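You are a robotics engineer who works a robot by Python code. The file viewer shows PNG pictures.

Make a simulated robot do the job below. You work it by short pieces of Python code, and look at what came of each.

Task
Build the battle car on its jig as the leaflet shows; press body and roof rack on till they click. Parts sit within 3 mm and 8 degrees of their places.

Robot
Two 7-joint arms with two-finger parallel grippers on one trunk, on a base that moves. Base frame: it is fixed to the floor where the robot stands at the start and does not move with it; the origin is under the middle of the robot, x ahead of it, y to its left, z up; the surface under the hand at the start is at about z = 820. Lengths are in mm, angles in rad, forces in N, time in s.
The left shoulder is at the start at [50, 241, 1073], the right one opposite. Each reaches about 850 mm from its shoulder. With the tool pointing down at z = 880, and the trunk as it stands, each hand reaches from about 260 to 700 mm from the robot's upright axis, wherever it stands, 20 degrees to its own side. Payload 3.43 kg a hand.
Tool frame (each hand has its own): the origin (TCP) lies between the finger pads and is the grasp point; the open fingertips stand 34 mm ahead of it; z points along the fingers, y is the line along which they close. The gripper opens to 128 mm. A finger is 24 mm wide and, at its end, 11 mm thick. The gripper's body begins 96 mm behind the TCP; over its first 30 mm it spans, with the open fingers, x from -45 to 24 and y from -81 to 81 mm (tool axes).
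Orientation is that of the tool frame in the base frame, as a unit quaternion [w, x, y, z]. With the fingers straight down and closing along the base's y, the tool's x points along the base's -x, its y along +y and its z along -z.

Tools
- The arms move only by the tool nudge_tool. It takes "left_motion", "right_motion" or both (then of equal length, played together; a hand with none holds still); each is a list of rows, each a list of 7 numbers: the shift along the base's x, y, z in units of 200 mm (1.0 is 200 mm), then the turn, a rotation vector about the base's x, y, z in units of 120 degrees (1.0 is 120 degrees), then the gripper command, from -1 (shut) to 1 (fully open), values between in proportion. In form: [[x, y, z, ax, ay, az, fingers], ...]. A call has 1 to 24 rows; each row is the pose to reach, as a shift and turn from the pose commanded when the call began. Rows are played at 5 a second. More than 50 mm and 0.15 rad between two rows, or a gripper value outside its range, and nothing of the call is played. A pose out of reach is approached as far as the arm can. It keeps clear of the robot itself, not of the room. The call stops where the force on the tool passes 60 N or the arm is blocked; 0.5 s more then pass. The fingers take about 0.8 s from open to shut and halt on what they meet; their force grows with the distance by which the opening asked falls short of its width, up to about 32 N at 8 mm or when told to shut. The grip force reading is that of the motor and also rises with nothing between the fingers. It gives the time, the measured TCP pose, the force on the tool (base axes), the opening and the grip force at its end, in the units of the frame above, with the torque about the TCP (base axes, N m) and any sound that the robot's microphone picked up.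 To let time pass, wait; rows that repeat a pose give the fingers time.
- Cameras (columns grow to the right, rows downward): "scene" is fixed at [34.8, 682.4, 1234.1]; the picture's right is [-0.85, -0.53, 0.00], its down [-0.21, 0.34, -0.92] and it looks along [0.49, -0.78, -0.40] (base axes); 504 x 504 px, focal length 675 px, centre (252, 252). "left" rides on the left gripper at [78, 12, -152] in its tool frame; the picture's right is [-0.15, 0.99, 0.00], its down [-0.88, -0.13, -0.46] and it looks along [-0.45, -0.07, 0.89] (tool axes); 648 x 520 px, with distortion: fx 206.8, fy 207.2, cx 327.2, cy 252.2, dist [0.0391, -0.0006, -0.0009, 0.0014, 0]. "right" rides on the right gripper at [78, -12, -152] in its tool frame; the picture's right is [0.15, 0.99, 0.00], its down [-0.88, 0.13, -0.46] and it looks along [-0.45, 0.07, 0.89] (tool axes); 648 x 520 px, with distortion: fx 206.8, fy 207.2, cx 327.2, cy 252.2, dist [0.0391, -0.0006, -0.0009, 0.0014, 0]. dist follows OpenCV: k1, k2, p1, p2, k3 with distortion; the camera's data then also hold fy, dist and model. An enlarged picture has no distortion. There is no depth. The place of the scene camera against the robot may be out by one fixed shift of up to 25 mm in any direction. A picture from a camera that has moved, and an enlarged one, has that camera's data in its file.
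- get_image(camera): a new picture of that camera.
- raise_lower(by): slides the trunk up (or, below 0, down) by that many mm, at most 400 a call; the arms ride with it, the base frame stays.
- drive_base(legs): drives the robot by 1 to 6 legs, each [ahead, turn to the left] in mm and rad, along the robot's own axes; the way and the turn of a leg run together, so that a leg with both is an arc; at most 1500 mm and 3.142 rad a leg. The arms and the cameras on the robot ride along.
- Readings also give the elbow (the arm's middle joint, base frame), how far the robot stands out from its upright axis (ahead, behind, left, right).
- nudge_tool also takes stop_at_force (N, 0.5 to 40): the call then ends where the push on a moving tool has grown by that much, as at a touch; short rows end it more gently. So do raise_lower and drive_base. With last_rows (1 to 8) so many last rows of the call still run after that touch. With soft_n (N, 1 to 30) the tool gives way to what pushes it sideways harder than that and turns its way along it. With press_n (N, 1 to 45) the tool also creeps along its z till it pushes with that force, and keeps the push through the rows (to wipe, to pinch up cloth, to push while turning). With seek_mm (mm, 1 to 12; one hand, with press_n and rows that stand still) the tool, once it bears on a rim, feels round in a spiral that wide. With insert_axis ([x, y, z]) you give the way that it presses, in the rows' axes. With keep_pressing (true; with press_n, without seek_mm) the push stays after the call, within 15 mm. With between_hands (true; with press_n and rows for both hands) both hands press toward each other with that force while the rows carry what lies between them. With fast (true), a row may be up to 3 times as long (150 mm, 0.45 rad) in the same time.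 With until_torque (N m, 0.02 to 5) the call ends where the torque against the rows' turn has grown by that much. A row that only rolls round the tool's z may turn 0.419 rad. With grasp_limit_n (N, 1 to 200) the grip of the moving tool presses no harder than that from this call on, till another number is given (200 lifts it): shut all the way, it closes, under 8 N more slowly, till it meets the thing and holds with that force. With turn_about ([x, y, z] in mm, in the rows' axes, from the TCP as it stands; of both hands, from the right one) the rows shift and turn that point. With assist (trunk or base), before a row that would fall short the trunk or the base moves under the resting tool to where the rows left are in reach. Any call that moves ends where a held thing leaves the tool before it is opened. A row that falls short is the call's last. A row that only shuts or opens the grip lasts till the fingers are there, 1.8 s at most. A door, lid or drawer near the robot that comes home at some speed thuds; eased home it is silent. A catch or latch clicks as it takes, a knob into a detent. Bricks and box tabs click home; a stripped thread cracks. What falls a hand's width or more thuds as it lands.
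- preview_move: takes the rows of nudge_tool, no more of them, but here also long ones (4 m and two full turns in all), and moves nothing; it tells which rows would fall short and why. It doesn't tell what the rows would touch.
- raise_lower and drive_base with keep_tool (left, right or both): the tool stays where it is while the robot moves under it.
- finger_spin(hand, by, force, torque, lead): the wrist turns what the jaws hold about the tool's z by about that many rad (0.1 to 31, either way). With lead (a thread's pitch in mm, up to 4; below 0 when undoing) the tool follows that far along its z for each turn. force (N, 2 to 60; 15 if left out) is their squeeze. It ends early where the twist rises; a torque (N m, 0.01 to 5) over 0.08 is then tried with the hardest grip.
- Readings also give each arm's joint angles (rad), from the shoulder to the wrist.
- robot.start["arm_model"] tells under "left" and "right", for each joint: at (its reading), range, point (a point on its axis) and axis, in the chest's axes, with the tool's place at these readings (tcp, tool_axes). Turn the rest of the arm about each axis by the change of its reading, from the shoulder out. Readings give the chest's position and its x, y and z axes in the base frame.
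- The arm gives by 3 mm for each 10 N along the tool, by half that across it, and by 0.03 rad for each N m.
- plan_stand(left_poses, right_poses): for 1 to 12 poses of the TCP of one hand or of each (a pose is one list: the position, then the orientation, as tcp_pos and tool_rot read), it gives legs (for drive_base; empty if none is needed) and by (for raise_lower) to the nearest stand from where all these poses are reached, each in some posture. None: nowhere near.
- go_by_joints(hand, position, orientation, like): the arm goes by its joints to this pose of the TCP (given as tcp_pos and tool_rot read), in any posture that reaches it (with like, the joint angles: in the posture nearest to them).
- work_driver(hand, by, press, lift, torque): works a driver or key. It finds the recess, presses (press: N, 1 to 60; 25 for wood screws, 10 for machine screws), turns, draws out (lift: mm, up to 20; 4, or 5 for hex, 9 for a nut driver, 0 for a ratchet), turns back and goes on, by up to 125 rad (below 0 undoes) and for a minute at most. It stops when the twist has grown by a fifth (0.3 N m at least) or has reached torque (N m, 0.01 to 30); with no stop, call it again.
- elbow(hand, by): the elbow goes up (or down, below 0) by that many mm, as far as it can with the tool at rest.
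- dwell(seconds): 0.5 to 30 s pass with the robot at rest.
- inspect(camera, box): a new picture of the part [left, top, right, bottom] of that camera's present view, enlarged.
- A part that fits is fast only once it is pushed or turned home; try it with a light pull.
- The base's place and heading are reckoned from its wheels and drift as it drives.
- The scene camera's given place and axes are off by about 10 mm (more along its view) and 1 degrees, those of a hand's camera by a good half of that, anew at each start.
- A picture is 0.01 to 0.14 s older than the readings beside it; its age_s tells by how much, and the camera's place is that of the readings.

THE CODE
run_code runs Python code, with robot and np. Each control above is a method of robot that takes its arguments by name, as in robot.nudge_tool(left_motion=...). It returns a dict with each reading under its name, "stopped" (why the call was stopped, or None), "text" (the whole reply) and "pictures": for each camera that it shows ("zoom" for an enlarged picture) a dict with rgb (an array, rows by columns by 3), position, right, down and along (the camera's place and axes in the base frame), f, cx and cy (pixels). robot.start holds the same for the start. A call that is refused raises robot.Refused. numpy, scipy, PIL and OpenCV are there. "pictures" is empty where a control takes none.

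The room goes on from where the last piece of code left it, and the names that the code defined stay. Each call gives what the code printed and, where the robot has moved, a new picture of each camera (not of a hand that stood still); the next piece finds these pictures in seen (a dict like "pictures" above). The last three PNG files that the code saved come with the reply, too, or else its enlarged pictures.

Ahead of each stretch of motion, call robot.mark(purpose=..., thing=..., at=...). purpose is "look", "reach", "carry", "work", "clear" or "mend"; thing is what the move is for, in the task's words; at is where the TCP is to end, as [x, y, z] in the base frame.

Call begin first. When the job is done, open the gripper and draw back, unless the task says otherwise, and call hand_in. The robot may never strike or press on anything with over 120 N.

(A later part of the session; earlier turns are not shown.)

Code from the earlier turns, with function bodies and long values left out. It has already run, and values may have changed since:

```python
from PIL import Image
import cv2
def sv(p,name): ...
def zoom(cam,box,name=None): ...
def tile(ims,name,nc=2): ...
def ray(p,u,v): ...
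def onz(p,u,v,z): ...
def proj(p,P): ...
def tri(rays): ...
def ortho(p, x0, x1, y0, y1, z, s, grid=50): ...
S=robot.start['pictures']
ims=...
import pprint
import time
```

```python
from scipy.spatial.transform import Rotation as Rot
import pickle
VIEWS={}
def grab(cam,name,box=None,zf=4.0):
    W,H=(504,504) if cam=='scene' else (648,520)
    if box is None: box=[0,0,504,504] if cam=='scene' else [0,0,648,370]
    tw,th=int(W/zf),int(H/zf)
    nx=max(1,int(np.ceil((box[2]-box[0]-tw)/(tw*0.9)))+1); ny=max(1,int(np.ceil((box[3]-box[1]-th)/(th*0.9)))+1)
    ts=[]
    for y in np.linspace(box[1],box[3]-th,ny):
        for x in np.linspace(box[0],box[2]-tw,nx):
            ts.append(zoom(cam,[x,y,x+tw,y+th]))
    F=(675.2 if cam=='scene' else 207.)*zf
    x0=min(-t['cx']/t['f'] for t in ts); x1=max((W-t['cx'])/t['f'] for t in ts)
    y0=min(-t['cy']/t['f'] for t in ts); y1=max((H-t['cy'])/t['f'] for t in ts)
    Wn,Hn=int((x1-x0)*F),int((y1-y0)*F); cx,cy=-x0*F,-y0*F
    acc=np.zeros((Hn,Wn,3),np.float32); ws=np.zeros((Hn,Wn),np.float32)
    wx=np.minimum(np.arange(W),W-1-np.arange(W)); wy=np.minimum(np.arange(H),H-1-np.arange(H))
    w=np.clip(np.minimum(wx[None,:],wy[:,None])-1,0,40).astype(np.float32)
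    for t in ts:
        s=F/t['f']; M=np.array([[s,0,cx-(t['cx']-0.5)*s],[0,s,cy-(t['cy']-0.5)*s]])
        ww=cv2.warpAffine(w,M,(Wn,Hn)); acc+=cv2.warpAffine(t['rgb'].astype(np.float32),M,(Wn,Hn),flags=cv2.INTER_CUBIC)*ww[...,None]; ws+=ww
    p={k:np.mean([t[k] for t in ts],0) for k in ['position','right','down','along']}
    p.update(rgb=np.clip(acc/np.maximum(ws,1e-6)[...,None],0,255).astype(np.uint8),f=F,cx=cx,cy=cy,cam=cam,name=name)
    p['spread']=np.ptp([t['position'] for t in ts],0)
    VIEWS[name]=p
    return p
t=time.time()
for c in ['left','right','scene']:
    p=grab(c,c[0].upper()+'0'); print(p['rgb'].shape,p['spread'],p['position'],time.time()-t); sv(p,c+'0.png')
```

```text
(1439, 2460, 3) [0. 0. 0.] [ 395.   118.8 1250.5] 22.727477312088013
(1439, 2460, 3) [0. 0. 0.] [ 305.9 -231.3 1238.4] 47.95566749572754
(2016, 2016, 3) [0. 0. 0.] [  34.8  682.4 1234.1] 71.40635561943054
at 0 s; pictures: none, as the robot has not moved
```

View /workdir/runs/start0/left0.png

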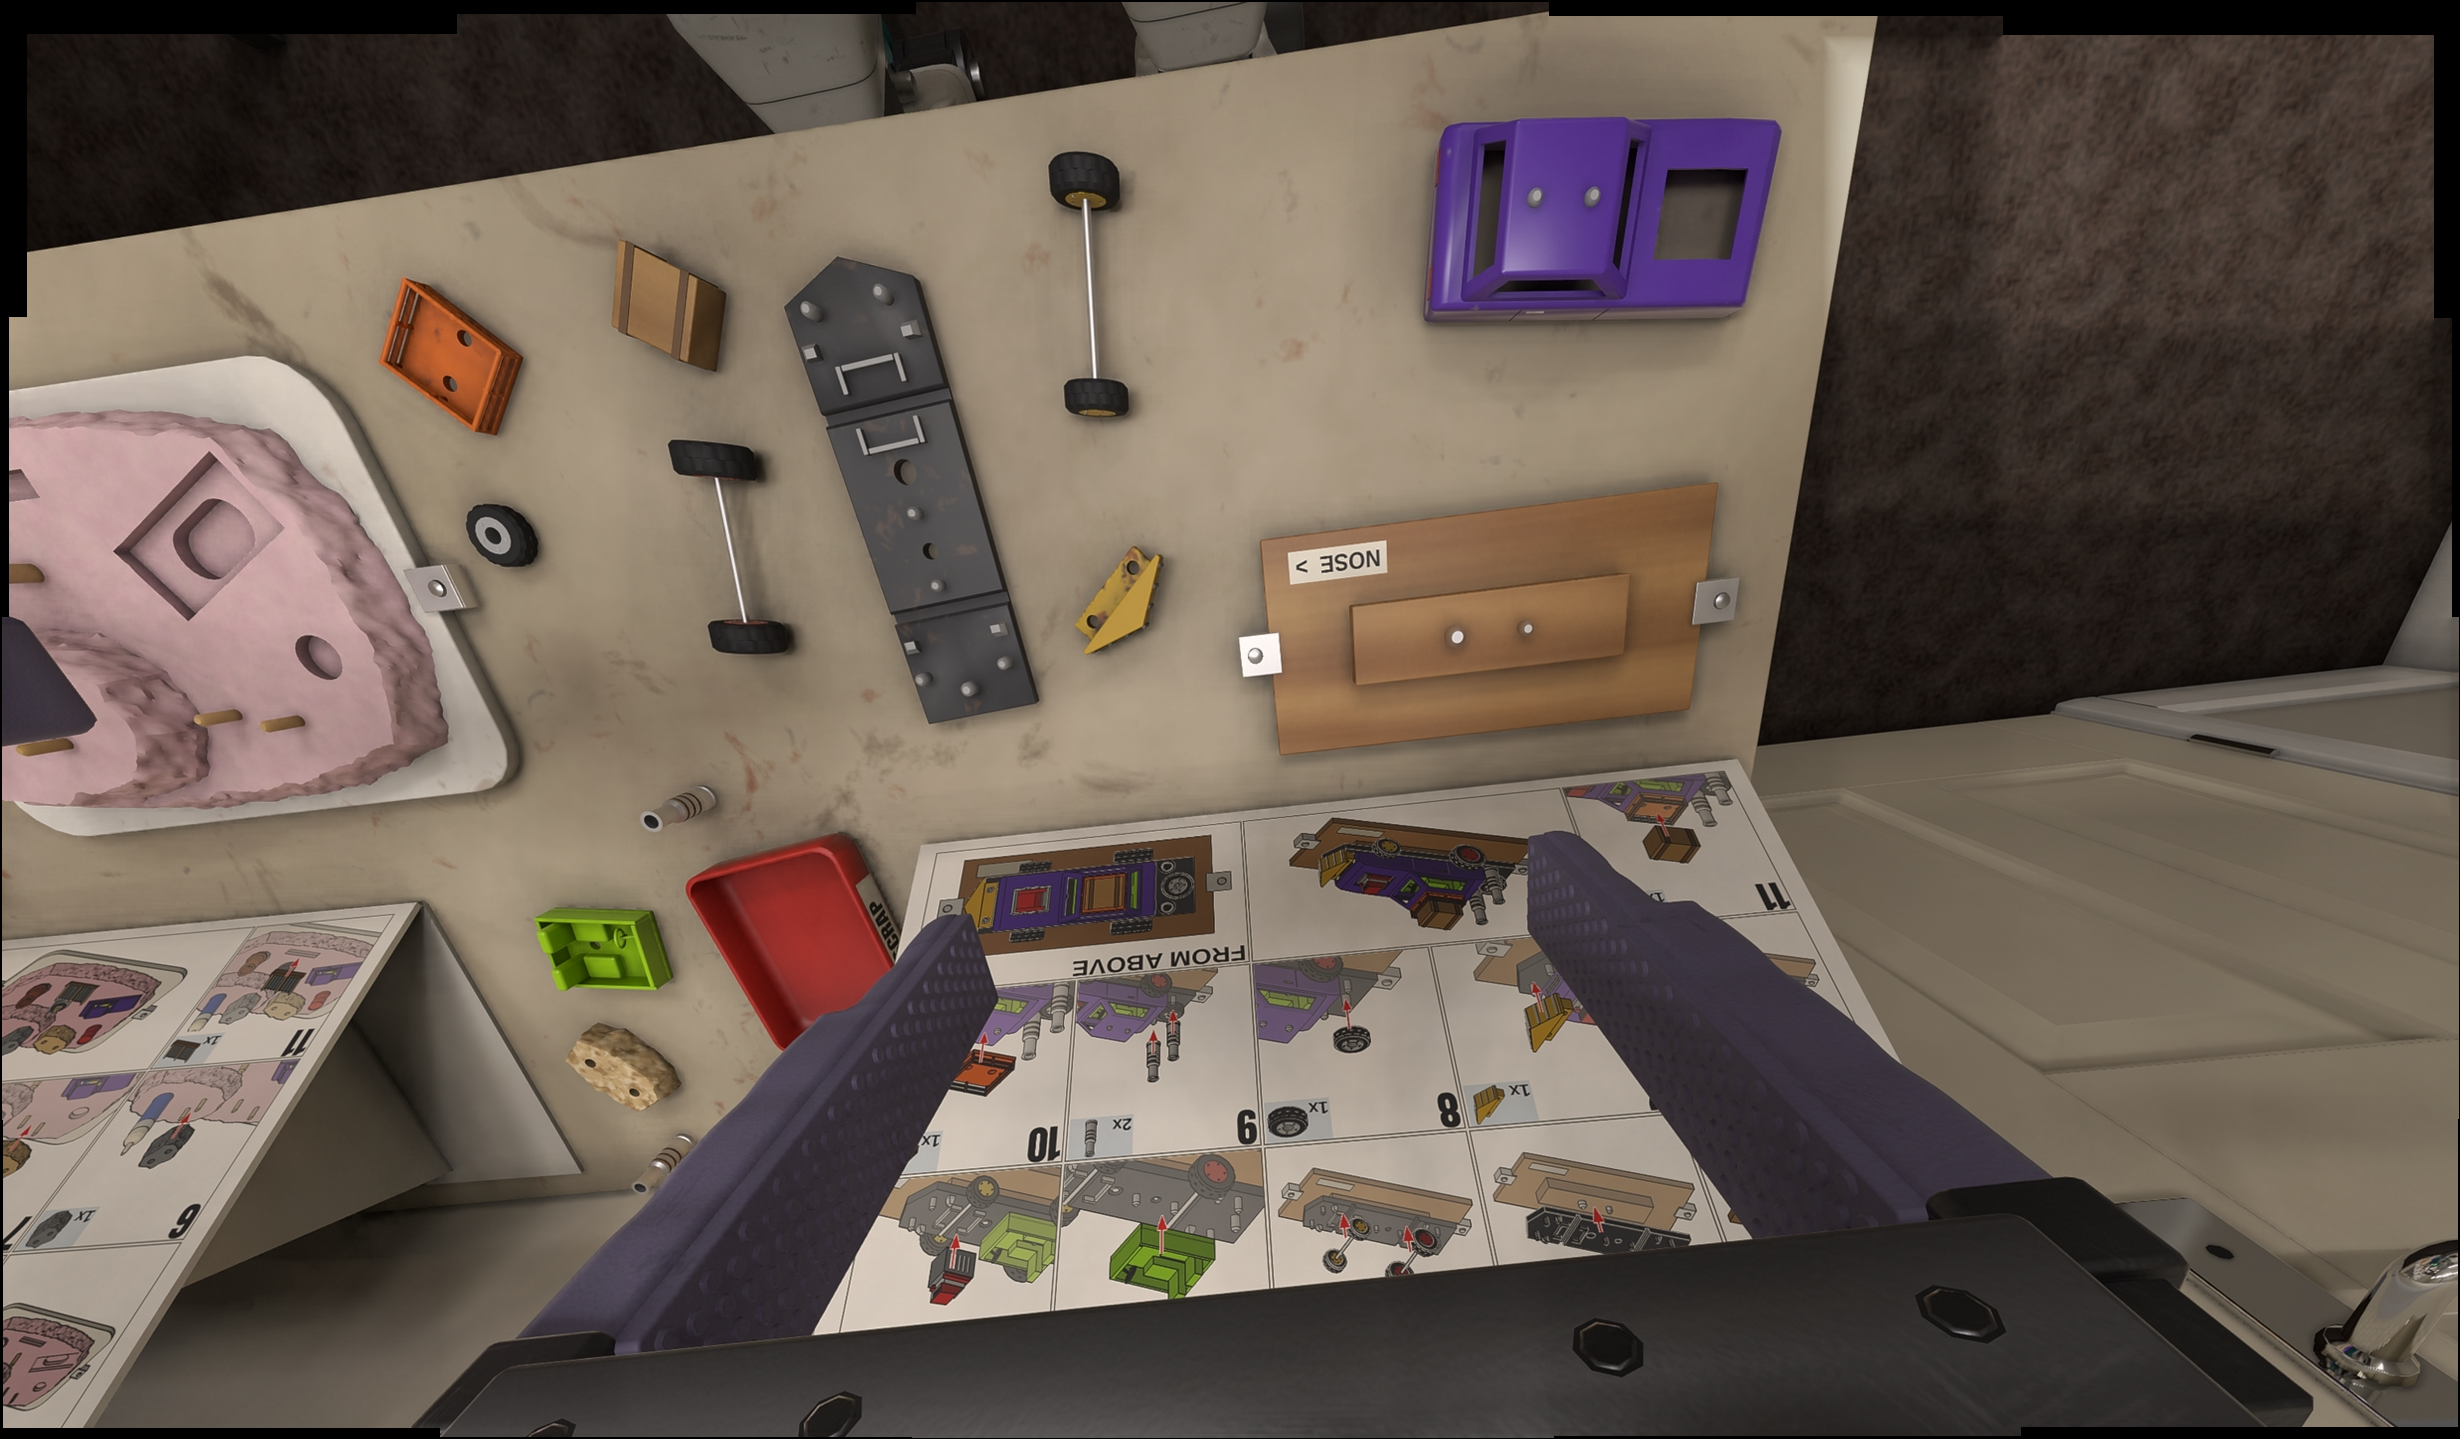

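View /workdir/runs/start0/scene0.png

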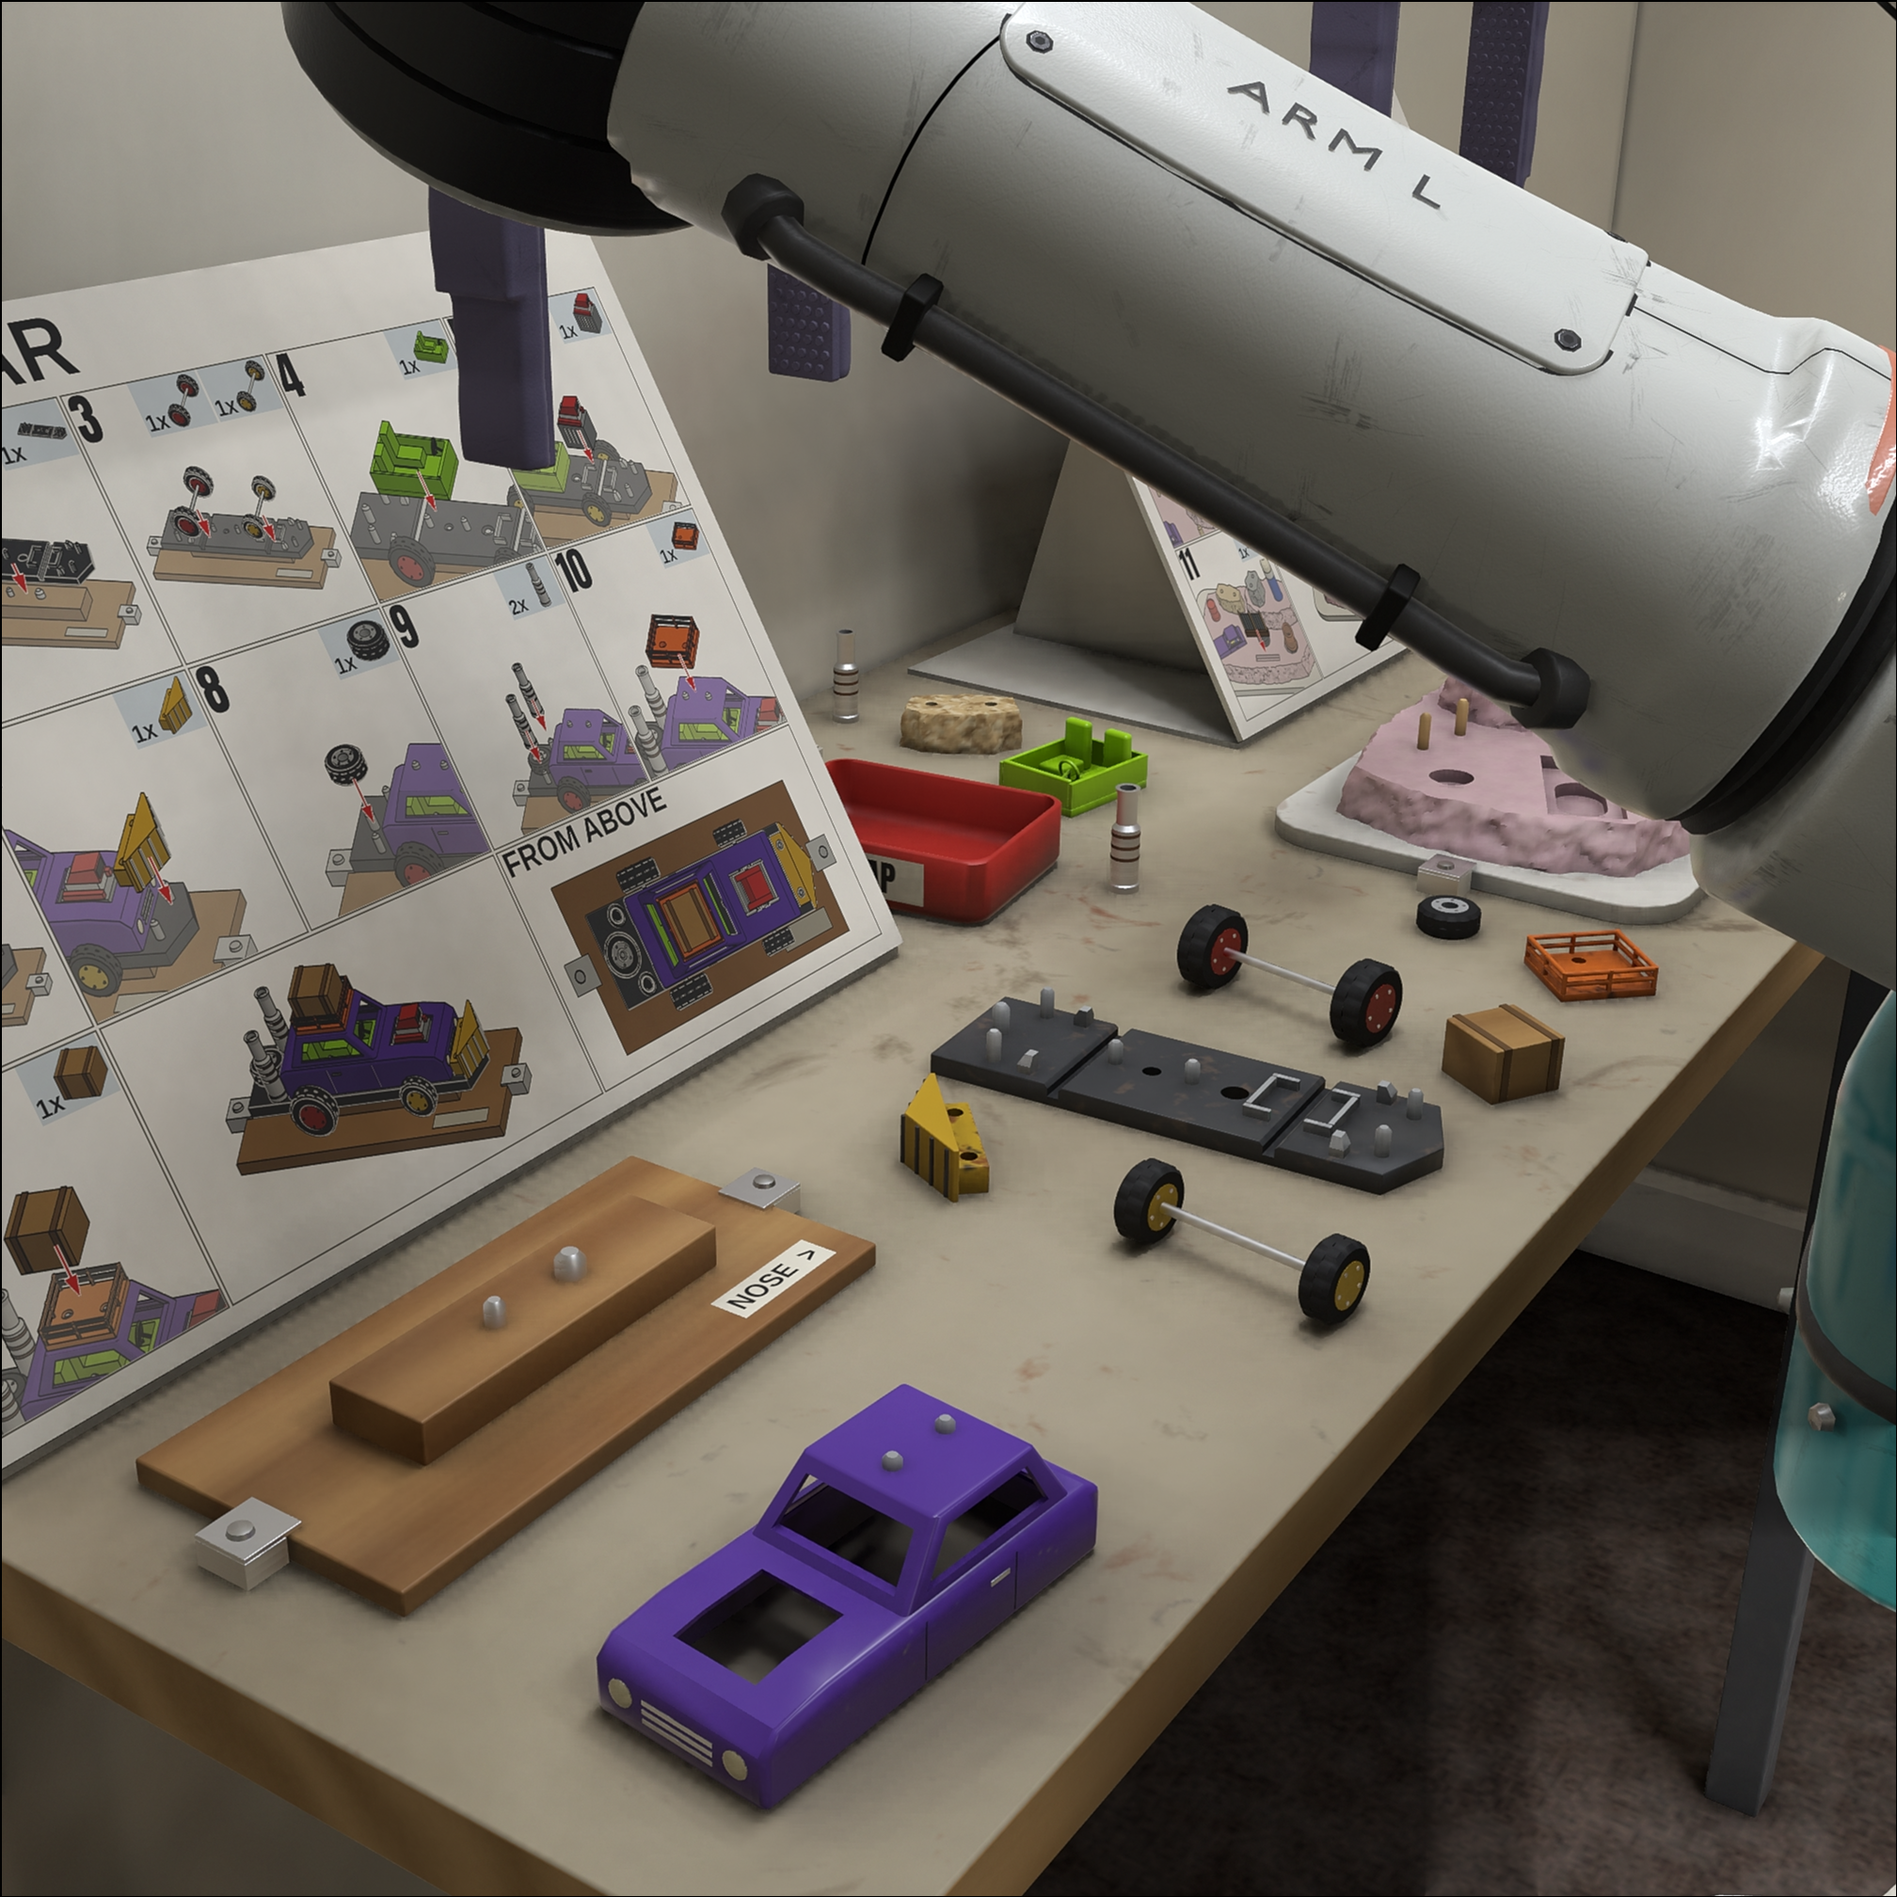

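View /workdir/runs/start0/right0.png

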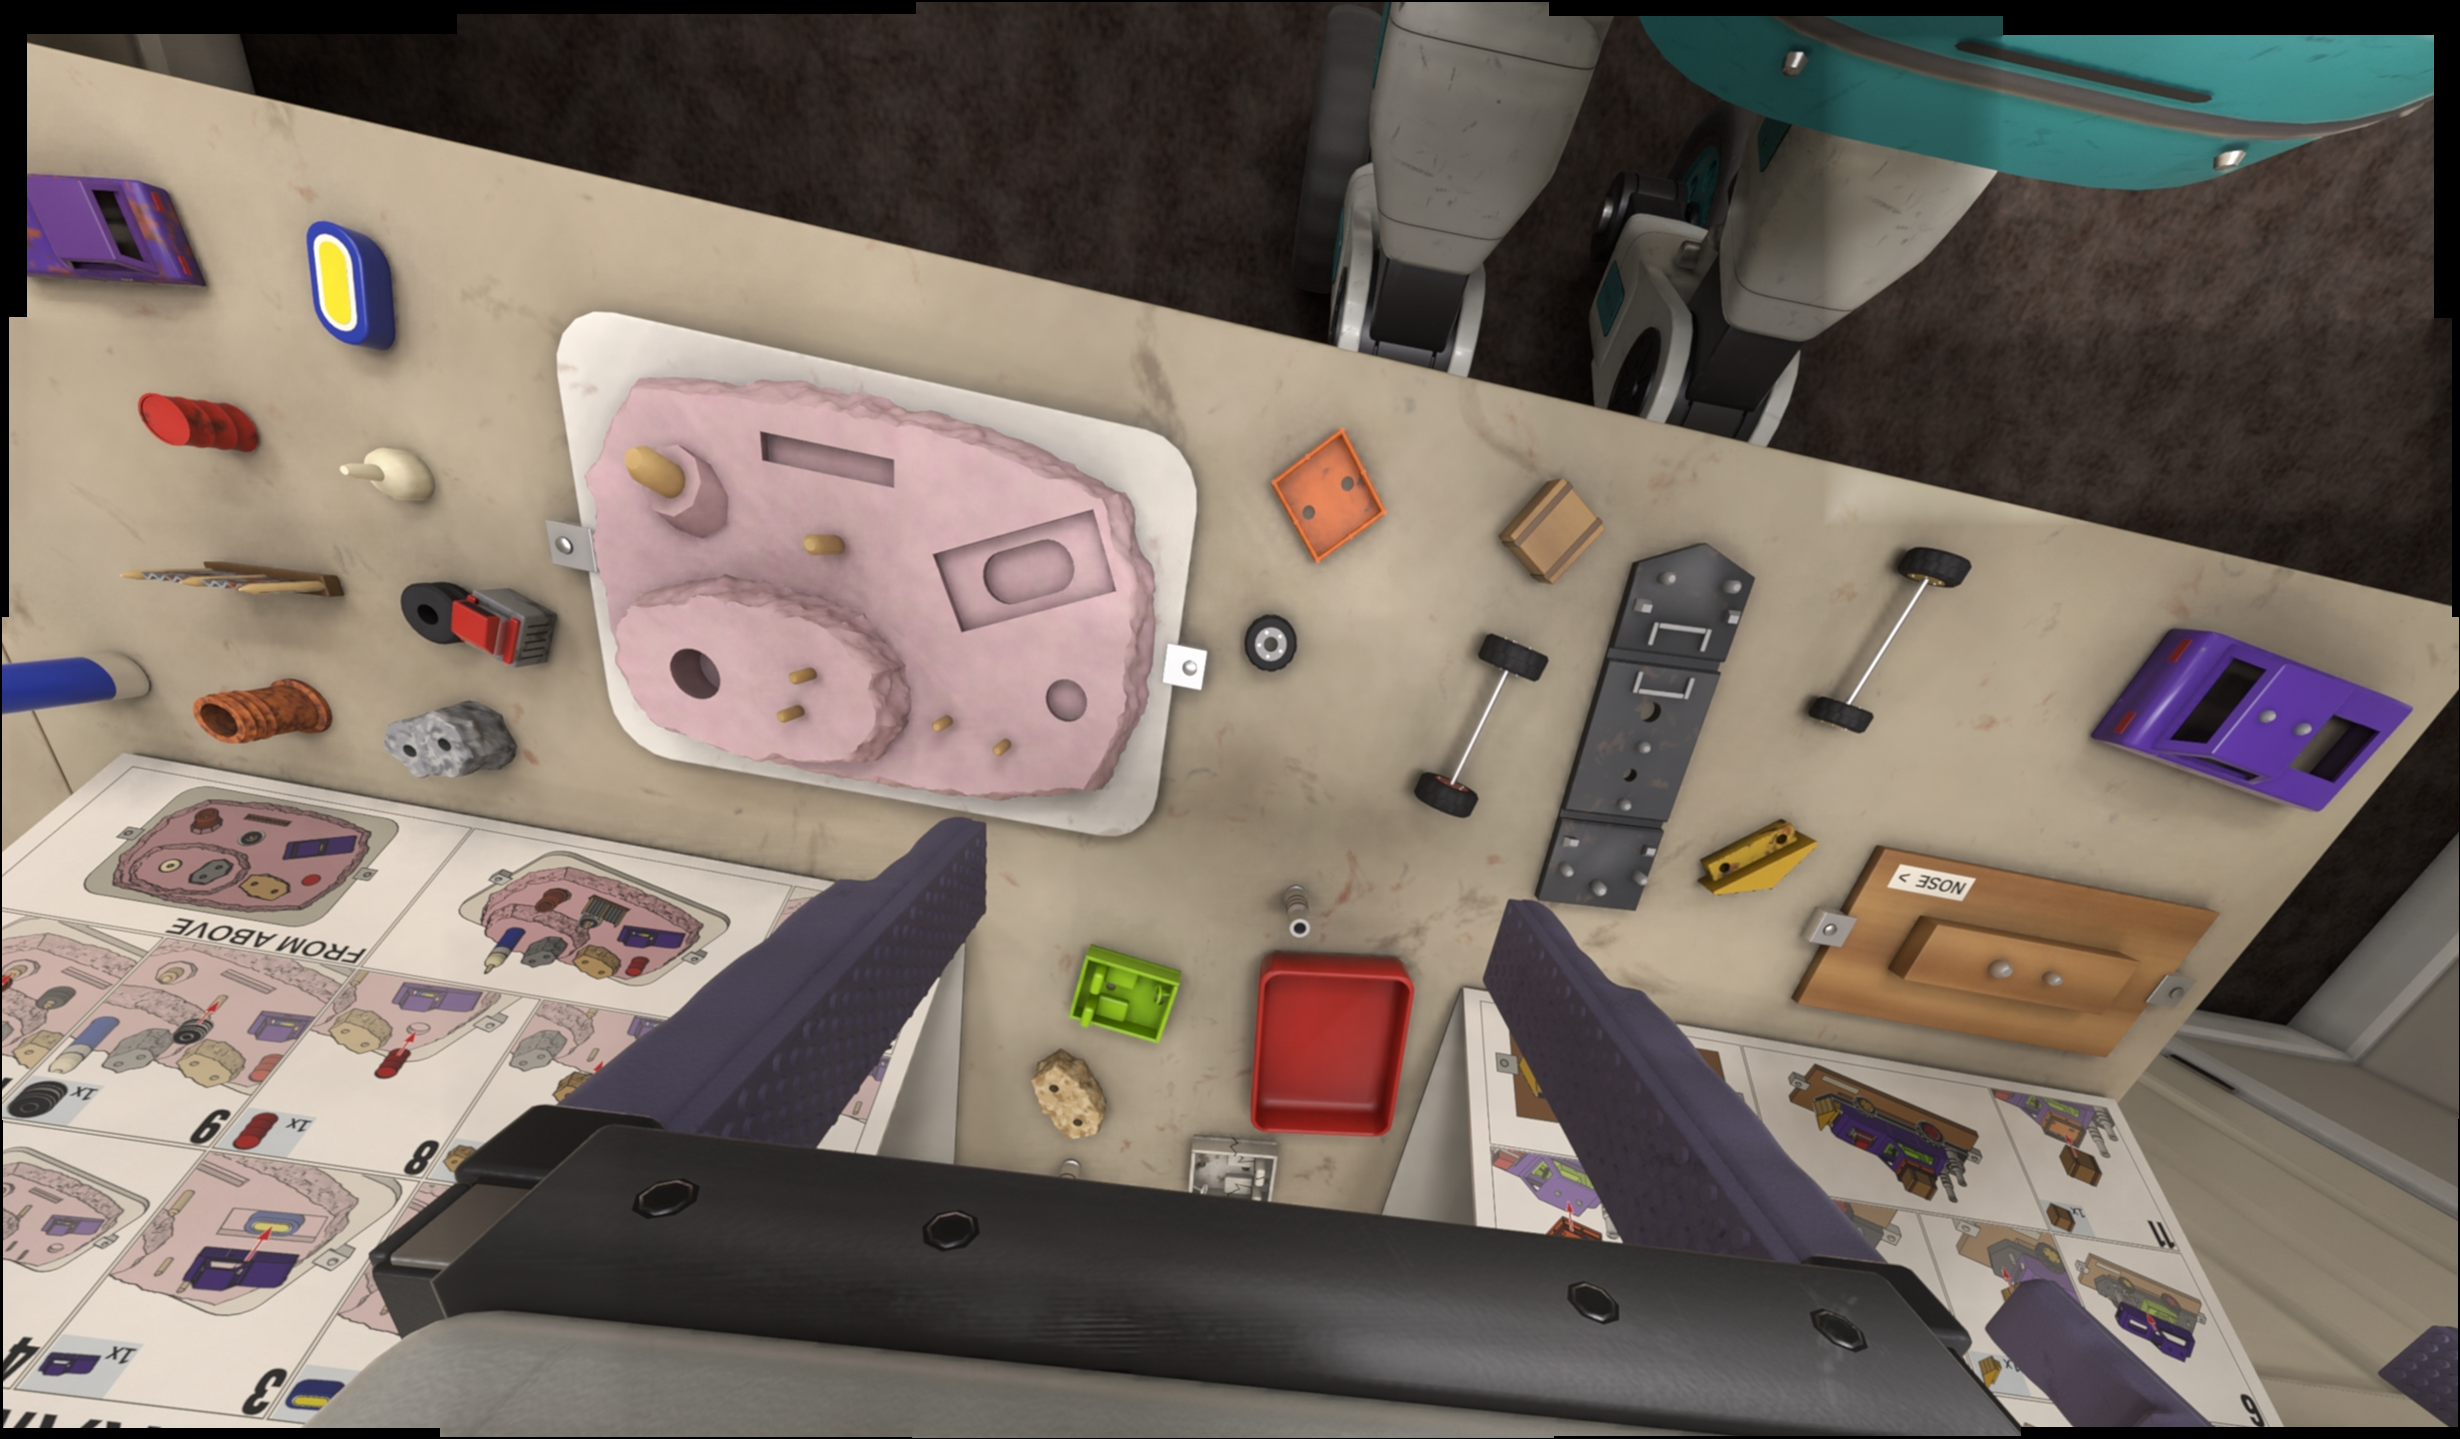

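```python
k=2016/1932
M0={
'pinB':[(1457,637),(2005,970),(580,1274)],
'pinS':[(1528,629),(2057,979),(503,1323)],
'jb_nn':[(1261,540),(1884,847),(891,1267)],
'jb_nt':[(1718,483),(2218,912),(412,1622)],
'jb_ft':[(1690,709),(2106,1056),(139,1489)],
'jb_fn':[(1281,755),(1799,1003),(642,1178)],
'bl_nn':[(1353,606),(1926,917),(729,1249)],
'bl_nt':[(1630,573),(2137,960),(431,1449)],
'bl_ft':[(1623,654),None,(336,1409)],
'ch_nose':[(837,257),(1706,544),(1470,1166)],
'ch_nl':[(913,275),(1754,578),(1408,1195)],
'ch_nr':[(785,306),(1636,562),(1466,1125)],
'ch_tl':[(1035,703),(1635,909),(948,1074)],
'ch_tr':[(929,723),(1541,903),(1023,1016)],
'ch_hB':[(905,471),(1650,711),(1257,1113)],
'ch_hS':[(930,551),(1630,775),(1173,1091)],
'st1':[(651,821),(1299.5,928),(1149,802)],
'st2':[(640,1188),None,(862,643)],
'spare':[(492,535),(1271,643),(1476,921)],
'roofF':[(1594,195),(2305,729),(909,1482)],
'roofR':[(1536,195),(2270,716),(962,1444)],
'lf_br':[(921,845),(1465,989),(917,962)],
'lf_bl':[(1738,759),(2117,1099),None],
'lf2_bl':[(416,903),None,(1262,752)],
'rock1':[(590,1062),(1054,1088),(1009,717)],
'rock2':[(634,1091),(1078,1122),(949,717)],
'rack_a':[(406,279),(1343,430),(1687,984)],
'rack_b':[(507,349),(1385,511),(1593,990)],
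'rack_c':[(477,430),(1318,561),(1554,953)],
'rack_d':[(381,359),(1272,484),(1649,948)],
'lf_9':[(1263,1147),None,(397,615)],
'lf_10':[(1063,1163),None,(561,560)],
'lf_8':[(1467,1130),None,(190,679)],
'lf_fa':[(1250,963),None,(504,864)],
'lf_11':[(1563,788),(1991,1090),(236,1327)],
}
OBS={}  # point -> {view:(u,v,sigma)}
for n,l in M0.items():
    OBS[n]={}
    for vn,uv in zip(['L0','R0','S0'],l):
        if uv: OBS[n][vn]=(uv[0]*(k if vn=='S0' else 1),uv[1]*(k if vn=='S0' else 1),1.5)
for n,o in OBS.items():
    P,e=tri([ray(VIEWS[v],*uv[:2]) for v,uv in o.items()]); print(n,P.round(1),np.round(e,1))
```

```text
pinB [449.4 203.1 855.3] [ 6.4 12.2 14.4]
pinS [450.5 234.3 855. ] [ 6.3 12.4 14.4]
jb_nn [398.9 122.  834.8] [ 6.9 11.1 13.4]
jb_nt [406.2 321.4 833.1] [ 6.9 11.3 12.5]
jb_ft [501.5 320.  832.6] [ 6.2 12.4 14.4]
jb_fn [494.  120.1 834.7] [ 5.8 11.9 15.1]
bl_nn [431.  157.5 845.5] [ 7.8 14.1 15.7]
bl_nt [435.6 280.3 846.8] [ 7.1 12.2 13.8]
bl_ft [467.8 284.  857.8] [7.7 7.7]
ch_nose [278.5 -28.2 838.9] [7.3 8.  9.8]
ch_nl [288.   -1.1 837.8] [ 7.4  8.3 10.1]
ch_nr [290.  -55.  838.4] [ 7.8  8.6 10.5]
ch_tl [451.6   5.3 836.3] [ 5.9 11.3 14.6]
ch_tr [453.4 -47.2 838.3] [ 6.2  9.8 13.7]
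ch_hB [350.7 -25.5 837.9] [ 7.   9.4 12.2]
ch_hS [381.5 -24.3 838. ] [ 6.6  9.6 12.6]
st1 [ 471.7 -175.5  876.1] [ 5.5 11.  14.7]
st2 [ 664.6 -252.2  899.3] [8.8 8.8]
spare [ 347.1 -208.6  845.1] [ 5.9  8.7 11.5]
roofF [310.8 250.4 869.3] [ 7.3  9.8 10.3]
roofR [308.1 230.5 869.6] [ 7.4  9.7 10.5]
lf_br [513.  -71.7 835.1] [ 5.6 11.4 15.7]
lf_bl [533.3 364.1 805.2] [0.4 0.4]
lf2_bl [ 496.5 -313.3  862.8] [6.1 6.1]
rock1 [ 604.9 -294.   852.6] [ 4.5 14.1 18.1]
rock2 [ 628.2 -279.3  851.8] [ 4.6 14.4 18.5]
rack_a [ 261.7 -192.9  845.8] [6.8 6.9 8.7]
rack_b [ 287.6 -168.7  844.8] [ 8.   8.3 10.2]
rack_c [ 311.  -193.7  845.6] [ 6.7  8.3 10.7]
rack_d [ 284.  -217.9  845.9] [7.2 6.8 9.1]
lf_9 [ 604.3   99.5 1002.6] [8. 8.]
lf_10 [ 599.4   23.5 1004.9] [8.8 8.8]
lf_8 [611.5 178.4 999.6] [9.2 9.2]
lf_fa [562.9 101.7 928.4] [8.9 8.9]
lf_11 [530.4 257.9 838.9] [ 6.4 12.  14.8]
at 0 s; pictures: none, as the robot has not moved
```

```python
from scipy.optimize import least_squares
import scipy.sparse as sp, scipy.sparse.linalg as spl
def orthoR(M):
    U,_,Vt=np.linalg.svd(M); return U@Vt
def setnom(p):
    if 'nomR' not in p:
        p['nomR']=orthoR(np.stack([p['right'],p['down'],p['along']],1)); p['nomt']=np.array(p['position'],float); p['f0']=p['f']; p['dv']=np.zeros(6)
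CAL={c:np.zeros(8) for c in ['left','right','scene']}  # dt(3) mm, dr(3) rad, df, dfy
def campose(p,cal,dv):
    R=p['nomR']@Rot.from_rotvec(cal[3:6]).as_matrix(); t=p['nomt']+p['nomR']@cal[:3]
    return Rot.from_rotvec(dv[3:]).as_matrix()@R, t+dv[:3]
def applycal(p):
    setnom(p); cal=CAL[p['cam']]; R,t=campose(p,cal,p['dv'])
    p['position']=t;p['right'],p['down'],p['along']=R.T; p['f']=p['f0']*(1+cal[6]); p['fy']=p['f0']*(1+cal[6]+cal[7])
PTS={}
CSIG={'left':[4,4,4,.01,.01,.01,.004,.002],'right':[4,4,4,.01,.01,.01,.004,.002],'scene':[15,15,20,.018,.018,.018,.004,.001]}
def pj(p,cal,dv,P):
    R,t=campose(p,cal,dv); c=(P-t)@R
    return np.stack([c[:,0]/c[:,2]*p['f0']*(1+cal[6])+p['cx'],c[:,1]/c[:,2]*p['f0']*(1+cal[6]+cal[7])+p['cy']],1)
LEVEL={}  # group -> list of points at one height
ZPRI={}
def BA(iters=12,vs=(0.8,0.002),verbose=True):
    names=[n for n,o in OBS.items() if len(o)>=2]
    vn=sorted({v for n in names for v in OBS[n]}); cams=list(CAL)
    for v in vn: applycal(VIEWS[v])
    for n in names:
        if n not in PTS: PTS[n]=tri([ray(VIEWS[v],*uv[:2]) for v,uv in OBS[n].items()])[0]
    pi={n:i for i,n in enumerate(names)}; gs=list(LEVEL)
    oc=0;ov=24;op=ov+6*len(vn);og=op+3*len(names);N=og+len(gs)
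    x=np.concatenate([CAL[c] for c in cams]+[VIEWS[v]['dv'] for v in vn]+[PTS[n] for n in names]+[[np.median([PTS[n][2] for n in LEVEL[g] if n in pi]) for g in gs]])
    D={v:(np.array([pi[n] for n in names if v in OBS[n]]),np.array([OBS[n][v] for n in names if v in OBS[n]])) for v in vn}
    for it in range(iters):
        I=[];J=[];V=[];r=[];m=0;res={}
        def add(rows,cols,vals): I.append(np.ravel(rows));J.append(np.ravel(cols));V.append(np.ravel(vals))
        for iv,v in enumerate(vn):
            p=VIEWS[v];ic=cams.index(p['cam']);cal=x[8*ic:8*ic+8];dv=x[ov+6*iv:ov+6*iv+6];idx,o=D[v];P=x[op:og].reshape(-1,3)[idx]
            u0=pj(p,cal,dv,P);e=u0-o[:,:2];en=np.linalg.norm(e,axis=1)/o[:,2];res[v]=(idx,e)
            w=(1/o[:,2]/np.sqrt(1+(en/(2 if it>2 else 30))**2))[:,None]
            rows=m+np.arange(2*len(idx)).reshape(-1,2);m+=2*len(idx);r.append((e*w).ravel())
            for j in range(8):
                h=1e-3 if j<3 else 1e-6;c2=cal.copy();c2[j]+=h;add(rows,np.full_like(rows,8*ic+j),(pj(p,c2,dv,P)-u0)/h*w)
            for j in range(6):
                h=1e-3 if j<3 else 1e-6;d2=dv.copy();d2[j]+=h;add(rows,np.full_like(rows,ov+6*iv+j),(pj(p,cal,d2,P)-u0)/h*w)
            for j in range(3):
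                P2=P.copy();P2[:,j]+=1e-3;add(rows,np.repeat(op+3*idx+j,2),(pj(p,cal,dv,P2)-u0)/1e-3*w)
            s=np.repeat(vs if p['cam']!='scene' else (0.01,1e-5),3)*p.get('loose',1)
            add(m+np.arange(6),ov+6*iv+np.arange(6),1/s);r.append(dv/s);m+=6
        for ic,c in enumerate(cams):
            s=np.array(CSIG[c]);add(m+np.arange(8),8*ic+np.arange(8),1/s);r.append(x[8*ic:8*ic+8]/s);m+=8
        for ig,g in enumerate(gs):
            for n in LEVEL[g]:
                if n in pi:
                    e=x[op+3*pi[n]+2]-x[og+ig]; w=1/0.15/np.sqrt(1+(e/(0.5 if it>2 else 30))**2)
                    add([m,m],[op+3*pi[n]+2,og+ig],[w,-w]);r.append([e*w]);m+=1
            if g in ZPRI:
                add([m],[og+ig],[1/ZPRI[g][1]]);r.append([(x[og+ig]-ZPRI[g][0])/ZPRI[g][1]]);m+=1
        Jm=sp.csr_matrix((np.concatenate(V),(np.concatenate(I),np.concatenate(J))),shape=(m,N));r=np.concatenate(r)
        Hs=(Jm.T@Jm+1e-6*sp.eye(N)).tocsc(); lu=spl.splu(Hs)
        x=x-lu.solve(Jm.T@r)
    for ic,c in enumerate(cams): CAL[c]=x[8*ic:8*ic+8].copy()
    for iv,v in enumerate(vn): VIEWS[v]['dv']=x[ov+6*iv:ov+6*iv+6].copy()
    for n in names: PTS[n]=x[op+3*pi[n]:op+3*pi[n]+3].copy()
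    for p in VIEWS.values(): applycal(p)
    global RES,ZL
    RES={v:{names[i]:e for i,e in zip(*res[v])} for v in vn}; ZL={g:x[og+i] for i,g in enumerate(gs)}
    if verbose:
        sd=np.sqrt(np.diag(lu.solve(np.eye(N,24))[:24]))
        for ic,c in enumerate(cams): print(c,CAL[c][:3].round(2),(CAL[c][3:]*1e3).round(1),'sd',sd[8*ic:8*ic+3].round(1),(sd[8*ic+3:8*ic+8]*1e3).round(1))
        for v in (vn if verbose is True else verbose): print(v,len(res[v][0]),'med px %.2f'%np.median(np.linalg.norm(res[v][1],axis=1)),VIEWS[v]['dv'][:3].round(1),(VIEWS[v]['dv'][3:]*1e3).round(1))
        print({g:round(float(z),2) for g,z in ZL.items()})
LEVEL={'jb':['jb_nn','jb_nt','jb_ft','jb_fn'],'bl':['bl_nn','bl_nt','bl_ft'],'ch':[n for n in OBS if n.startswith('ch_')],'rack':['rack_a','rack_b','rack_c','rack_d'],'st':['st1','st2']}
BA()
for n in OBS: print(n,PTS[n].round(1),[RES[v][n].round(1).tolist() for v in OBS[n]])
```

```text
left [-0.14 -0.96  5.23] [ 2.3 -2.1 -2.4  3.   1.1] sd [3.5 3.1 3. ] [4.  4.1 5.6 3.6 1.7]
right [ 0.63  1.53 -5.67] [-4.6  3.  -2.7 -1.7 -1. ] sd [3.7 3.2 3.1] [4.4 4.1 5.6 3.7 1.9]
scene [2.97 8.58 5.79] [-10.2  12.7  -7.4   0.3  -0.1] sd [ 5.7  5.5 10.4] [2.4 5.7 3.3 3.7 1. ]
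L0 35 med px 0.49 [ 0.1 -0.  -0.2] [-0.1  0.1  0. ]
R0 28 med px 0.94 [-0.1  0.   0.2] [ 0.1 -0.2  0.1]
S0 34 med px 0.60 [-0. -0. -0.] [ 0.  0. -0.]
{'jb': 828.15, 'bl': 841.92, 'ch': 828.01, 'rack': 831.32, 'st': 864.34}
pinB [444.8 204.7 849.8] [[-0.0, 0.2], [0.4, 1.5], [0.6, 0.5]]
pinS [445.9 235.7 849.9] [[-0.1, 0.0], [0.4, 1.9], [0.5, 0.4]]
jb_nn [394.3 124.3 828.1] [[-0.0, -0.1], [1.0, 1.4], [0.5, -0.5]]
jb_nt [401.  322.7 828.2] [[-0.6, -0.4], [-0.3, -0.4], [-0.5, 0.2]]
jb_ft [496.1 320.2 828.2] [[0.2, -0.3], [-0.5, -0.5], [-0.2, -0.2]]
jb_fn [489.5 121.5 828.2] [[0.5, -0.5], [-0.7, 0.2], [0.0, 0.1]]
bl_nn [426.3 160.8 841.9] [[-0.4, 0.6], [10.9, 6.4], [0.3, 0.4]]
bl_nt [430.7 281.6 841.9] [[-1.1, 1.1], [1.5, 0.8], [0.4, 0.7]]
bl_ft [463.9 281.1 841.9] [[0.3, 0.1], [0.1, -0.1]]
ch_nose [272.8 -27.  828. ] [[0.1, -0.2], [-1.1, -0.7], [-0.7, 1.0]]
ch_nl [2.824e+02 7.000e-01 8.280e+02] [[-0.2, -0.1], [-0.0, -0.9], [-0.8, -0.2]]
ch_nr [284.5 -53.9 828. ] [[-1.3, 0.6], [1.8, 0.2], [-0.1, -0.2]]
ch_tl [447.6   6.7 828. ] [[0.5, -0.7], [-0.1, 1.0], [0.4, -0.6]]
ch_tr [449.7 -46.9 828. ] [[1.1, 0.0], [-1.9, -3.1], [-0.3, -0.6]]
ch_hB [346.1 -24.2 828. ] [[0.3, 0.1], [0.0, 0.4], [0.6, -0.1]]
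ch_hS [377.1 -23.1 828. ] [[0.4, -0.4], [-0.7, -0.4], [-0.4, 0.0]]
st1 [ 469.5 -177.5  864.3] [[-0.3, 0.0], [0.3, -0.3], [-0.3, -0.3]]
st2 [ 679.9 -289.   864.4] [[-0.8, -0.2], [-0.6, 0.8]]
spare [ 343.  -212.4  830.4] [[0.7, -0.7], [-0.5, 0.7], [0.5, -0.4]]
roofF [305.4 253.4 863.2] [[0.3, -0.2], [-0.5, -0.7], [-0.3, -0.3]]
roofR [302.8 233.7 863.4] [[1.1, 0.5], [-0.5, -0.4], [0.5, -0.2]]
lf_br [510.  -71.4 825.3] [[2.1, 0.2], [-0.8, -0.9], [0.3, -0.7]]
lf_bl [523.8 345.3 829.5] [[0.0, -0.2], [-0.1, 0.2]]
lf2_bl [ 502.2 -355.2  826.3] [[1.0, 0.8], [1.3, -0.4]]
rock1 [ 605.3 -299.6  839.2] [[-0.1, 0.3], [0.2, 0.5], [0.4, 0.4]]
rock2 [ 628.2 -284.   839.3] [[-0.3, 0.3], [0.3, 0.4], [0.2, 0.5]]
rack_a [ 255.5 -196.3  831.3] [[0.1, -0.4], [-0.6, -0.3], [-0.8, 0.4]]
rack_b [ 282.3 -171.5  831.3] [[-5.2, 1.3], [0.7, 0.8], [-0.0, 1.6]]
rack_c [ 306.  -196.9  831.3] [[-0.3, -0.1], [0.3, 1.1], [0.5, 0.3]]
rack_d [ 278.  -222.1  831.3] [[0.1, 0.7], [1.1, -3.5], [-0.5, -1.0]]
lf_9 [602.6  93.1 985.4] [[-3.3, -4.6], [-0.9, -0.5]]
lf_10 [601.1  14.  985.6] [[-0.8, -1.0], [-0.9, -0.3]]
lf_8 [608.9 173.9 984.5] [[0.2, 0.4], [0.2, 0.2]]
lf_fa [561.9  95.3 909.6] [[0.3, 0.4], [0.3, 0.1]]
lf_11 [524.8 258.3 834.1] [[-0.1, 0.2], [0.0, -2.3], [-0.4, -0.4]]
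at 0 s; pictures: none, as the robot has not moved
```

```python
np.set_printoptions(suppress=True,linewidth=160)
L0,R0,S0=VIEWS['L0'],VIEWS['R0'],VIEWS['S0']
print(tri([ray(L0,965,913),ray(S0,849*k,389*k)]),tri([ray(L0,997,1003),ray(S0,783*k,380*k)]))
print(tri([ray(L0,1529,836),ray(R0,2432,1326)]),tri([ray(L0,1528,932),ray(R0,2378,1368)]))
print('leg',onz(S0,1790*k,1845*k,0))
RD=np.diag([-1.,1,-1])
def Rz(a): return Rot.from_euler('z',a,degrees=True).as_matrix()
def Ry_(psi): return Rz(psi)@RD
def q2R(q): return Rot.from_quat([q[1],q[2],q[3],q[0]]).as_matrix()
def R2q(R): q=Rot.from_matrix(R).as_quat(); return [float(q[3]),float(q[0]),float(q[1]),float(q[2])]
ST=dict(robot.start)
def yawof(R,near=0):
    M=R@RD.T; a=np.degrees(np.arctan2(M[1,0]-M[0,1],M[0,0]+M[1,1])); return a+360*np.round((near-a)/360)
# commanded state: pos, yaw, opening
CMD={h:dict(p=np.array(ST[h+'_tcp_pos'],float),yaw=0.,w=128.) for h in ['left','right']}
def g_of(w): return float(np.clip(w/64-1,-1,1))
def plan(h,wps,v=42.,wmax=8.2,acc=16.,rad=35.):
    """wps: list of (pos,yaw,opening); returns rows of absolute [x,y,z,yaw,w]"""
    c=CMD[h]; Q=np.array([[*c['p'],c['yaw'],c['w']]]+[[*p,y,w] for p,y,w in wps],float)
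    pts=[Q[0]]
    for i in range(1,len(Q)-1):
        a,b=Q[i-1]-Q[i],Q[i+1]-Q[i]; la,lb=np.linalg.norm(a[:3]),np.linalg.norm(b[:3])
        r=rad[i-1] if np.ndim(rad) else rad
        A=Q[i]+a*min(r/max(la,1e-6),0.5);B=Q[i]+b*min(r/max(lb,1e-6),0.5)
        pts+=list(np.linspace(pts[-1],A,60)[1:])+[(1-t)**2*A+2*t*(1-t)*Q[i]+t*t*B for t in np.linspace(0,1,40)[1:]]
    pts+=list(np.linspace(pts[-1],Q[-1],60)[1:]); pts=np.array(pts)
    d=np.diff(pts,axis=0); ds=np.maximum(np.linalg.norm(d[:,:3],axis=1),np.abs(d[:,3])*v/wmax)+1e-6
    s=np.r_[0,np.cumsum(ds)]; sm=(s[1:]+s[:-1])/2
    vel=np.minimum(v,np.sqrt(2*acc*np.minimum(sm,s[-1]-sm)))
    t=np.r_[0,np.cumsum(ds/vel)]; n=max(1,int(np.ceil(t[-1])))
    tt=np.linspace(0,t[-1],n+1)[1:]
    return np.stack([np.interp(tt,t,pts[:,j]) for j in range(5)],1)
def torows(h,A):
    c=CMD[h]; return [[*((a[:3]-c['p'])/200).tolist(),0.,0.,float((a[3]-c['yaw'])/120),g_of(a[4])] for a in A]
def show(r,hs):
    for h in hs:
        R=q2R(r[h+'_tool_rot'])
        print(h,r[h+'_tcp_pos'],'yaw %.2f'%yawof(R,CMD[h]['yaw']),'z',R[:2,2].round(3),'F',r[h+'_ft_force'],'T',r[h+'_ft_torque'],'w',r[h+'_gripper_width'],r[h+'_gripper_force'],'q',r[h+'_joint angles'],'cmd',CMD[h]['p'].round(1))
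    ex=[l for l in r['text'].split('\n') if not l.startswith(('left_','right_','clock','trunk travel','stands out','chest axes'))]
    print('stopped',r['stopped'],ex)
def play(plans,quiet=False,**kw):
    n=max(len(A) for A in plans.values()); assert n<=24,n
    plans={h:np.vstack([A]+[A[-1:]]*(n-len(A))) for h,A in plans.items()}
    r=robot.nudge_tool(**{h+'_motion':torows(h,A) for h,A in plans.items()},**kw); ST.update(r)
    for h,A in plans.items():
        CMD[h]=dict(p=A[-1,:3].copy(),yaw=A[-1,3],w=A[-1,4])
        if r['stopped'] or 'press_n' in kw or 'soft_n' in kw:
            CMD[h]['p']=np.array(r[h+'_tcp_pos'],float); CMD[h]['yaw']=yawof(q2R(r[h+'_tool_rot']),A[-1,3])
    if not quiet: show(r,plans)
    return r
def prev(h,wps):
    A=np.array([[*p,y,w] for p,y,w in wps]); return robot.preview_move(**{h+'_motion':torows(h,A)})['text']
print(prev('left',[((361,-24,915),-2,80),((361,-24,856),-2,80),((361,-24,915),-2,80),((445,220,915),88,80),((445,220,878),88,80),((368,-110,920),80,100),((368,-110,860),80,100),((300,70,920),80,100),((300,70,860),80,100)]))
A=plan('left',[((361,-24,960),-2,82),((361,-24,905),-2,80)]); print(A.round(1))
```

```text
(array([ 462.95704152,   41.39401812, 1064.67251309]), [0.20929120142666646, 0.20929120142680607]) (array([ 487.11296323,   41.84638931, 1064.66062036]), [0.31156539849288906, 0.31156539849297116])
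(array([ 463.96751149,  172.48054255, 1064.42292717]), [1.0743834192829393, 1.074383419282968]) (array([ 486.65327886,  172.8778385 , 1063.81498167]), [0.3958319085023234, 0.39583190850242556])
leg [ 247.80499091 -737.55693852    0.        ]
left hand would fall short: row 6, 7 (row 6: the arm would meet the other arm; short by 12.0 mm and 0.0 rad; another posture of the arm reaches the last pose; with assist the robot looks for a place from which the rows are in reach)
[[ 466.9   99.7 1092.4   -0.1  125.7]
 [ 453.8   84.3 1076.    -0.3  120.3]
 [ 433.9   61.1 1051.1   -0.7  112.1]
 [ 413.    36.8 1025.1   -1.1  103.5]
 [ 392.2   12.5  999.    -1.4   94.9]
 [ 371.8  -11.3  972.3   -1.8   86.4]
 [ 361.2  -23.8  938.2   -2.    81.3]
 [ 361.   -24.   913.9   -2.    80.3]
 [ 361.   -24.   905.    -2.    80. ]]
at 0 s; pictures: scene
```

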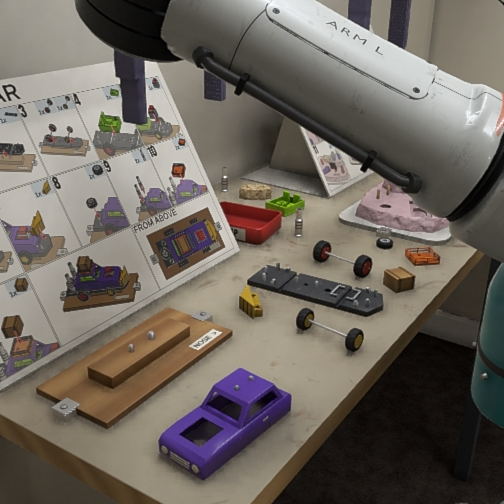

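```python
def snap(cam,name,**kw):
    p=grab(cam,name,**kw)
    if cam!='scene':
        p['tcp']=np.array(ST[cam+'_tcp_pos'],float); p['rot']=q2R(ST[cam+'_tool_rot']); p['cmd']=dict(CMD[cam]); p['w']=ST[cam+'_gripper_width']; p['q']=ST[cam+'_joint angles']; p['chest']=(ST['chest position'],ST['chest axes'])
    applycal(p); return p
robot.mark(purpose='reach',thing='chassis',at=[361,-24,856])
r=play({'left':A})
L1=snap('left','L1'); print(L1['nomt'],L1['spread'])
Image.fromarray(zoom('right',[500,330,648,470])['rgb'][::-1,::-1]).save('a.png')
```

```text
left [360.6, -23.3, 903.9] yaw -1.83 z [-0.002  0.   ] F [-0.7, -0.3, 0.6] T [-0.03, 0.0, 0.0] w 80.9 0.0 q [1.955, 0.166, -1.735, 1.785, -1.215, 1.401, -1.616] cmd [361. -24. 905.]
stopped None ["left joints allow a turn about the tool's z of: [1.396, -5.411]", 'robot x, y, heading: [1.7, -1.0, 0.008]', 'chest position: [-0.3, -1.0, 1072.4]']
[ 284.3   -8.3 1057.5] [0. 0. 0.]
at 2 s; pictures: scene, left, a.png
```

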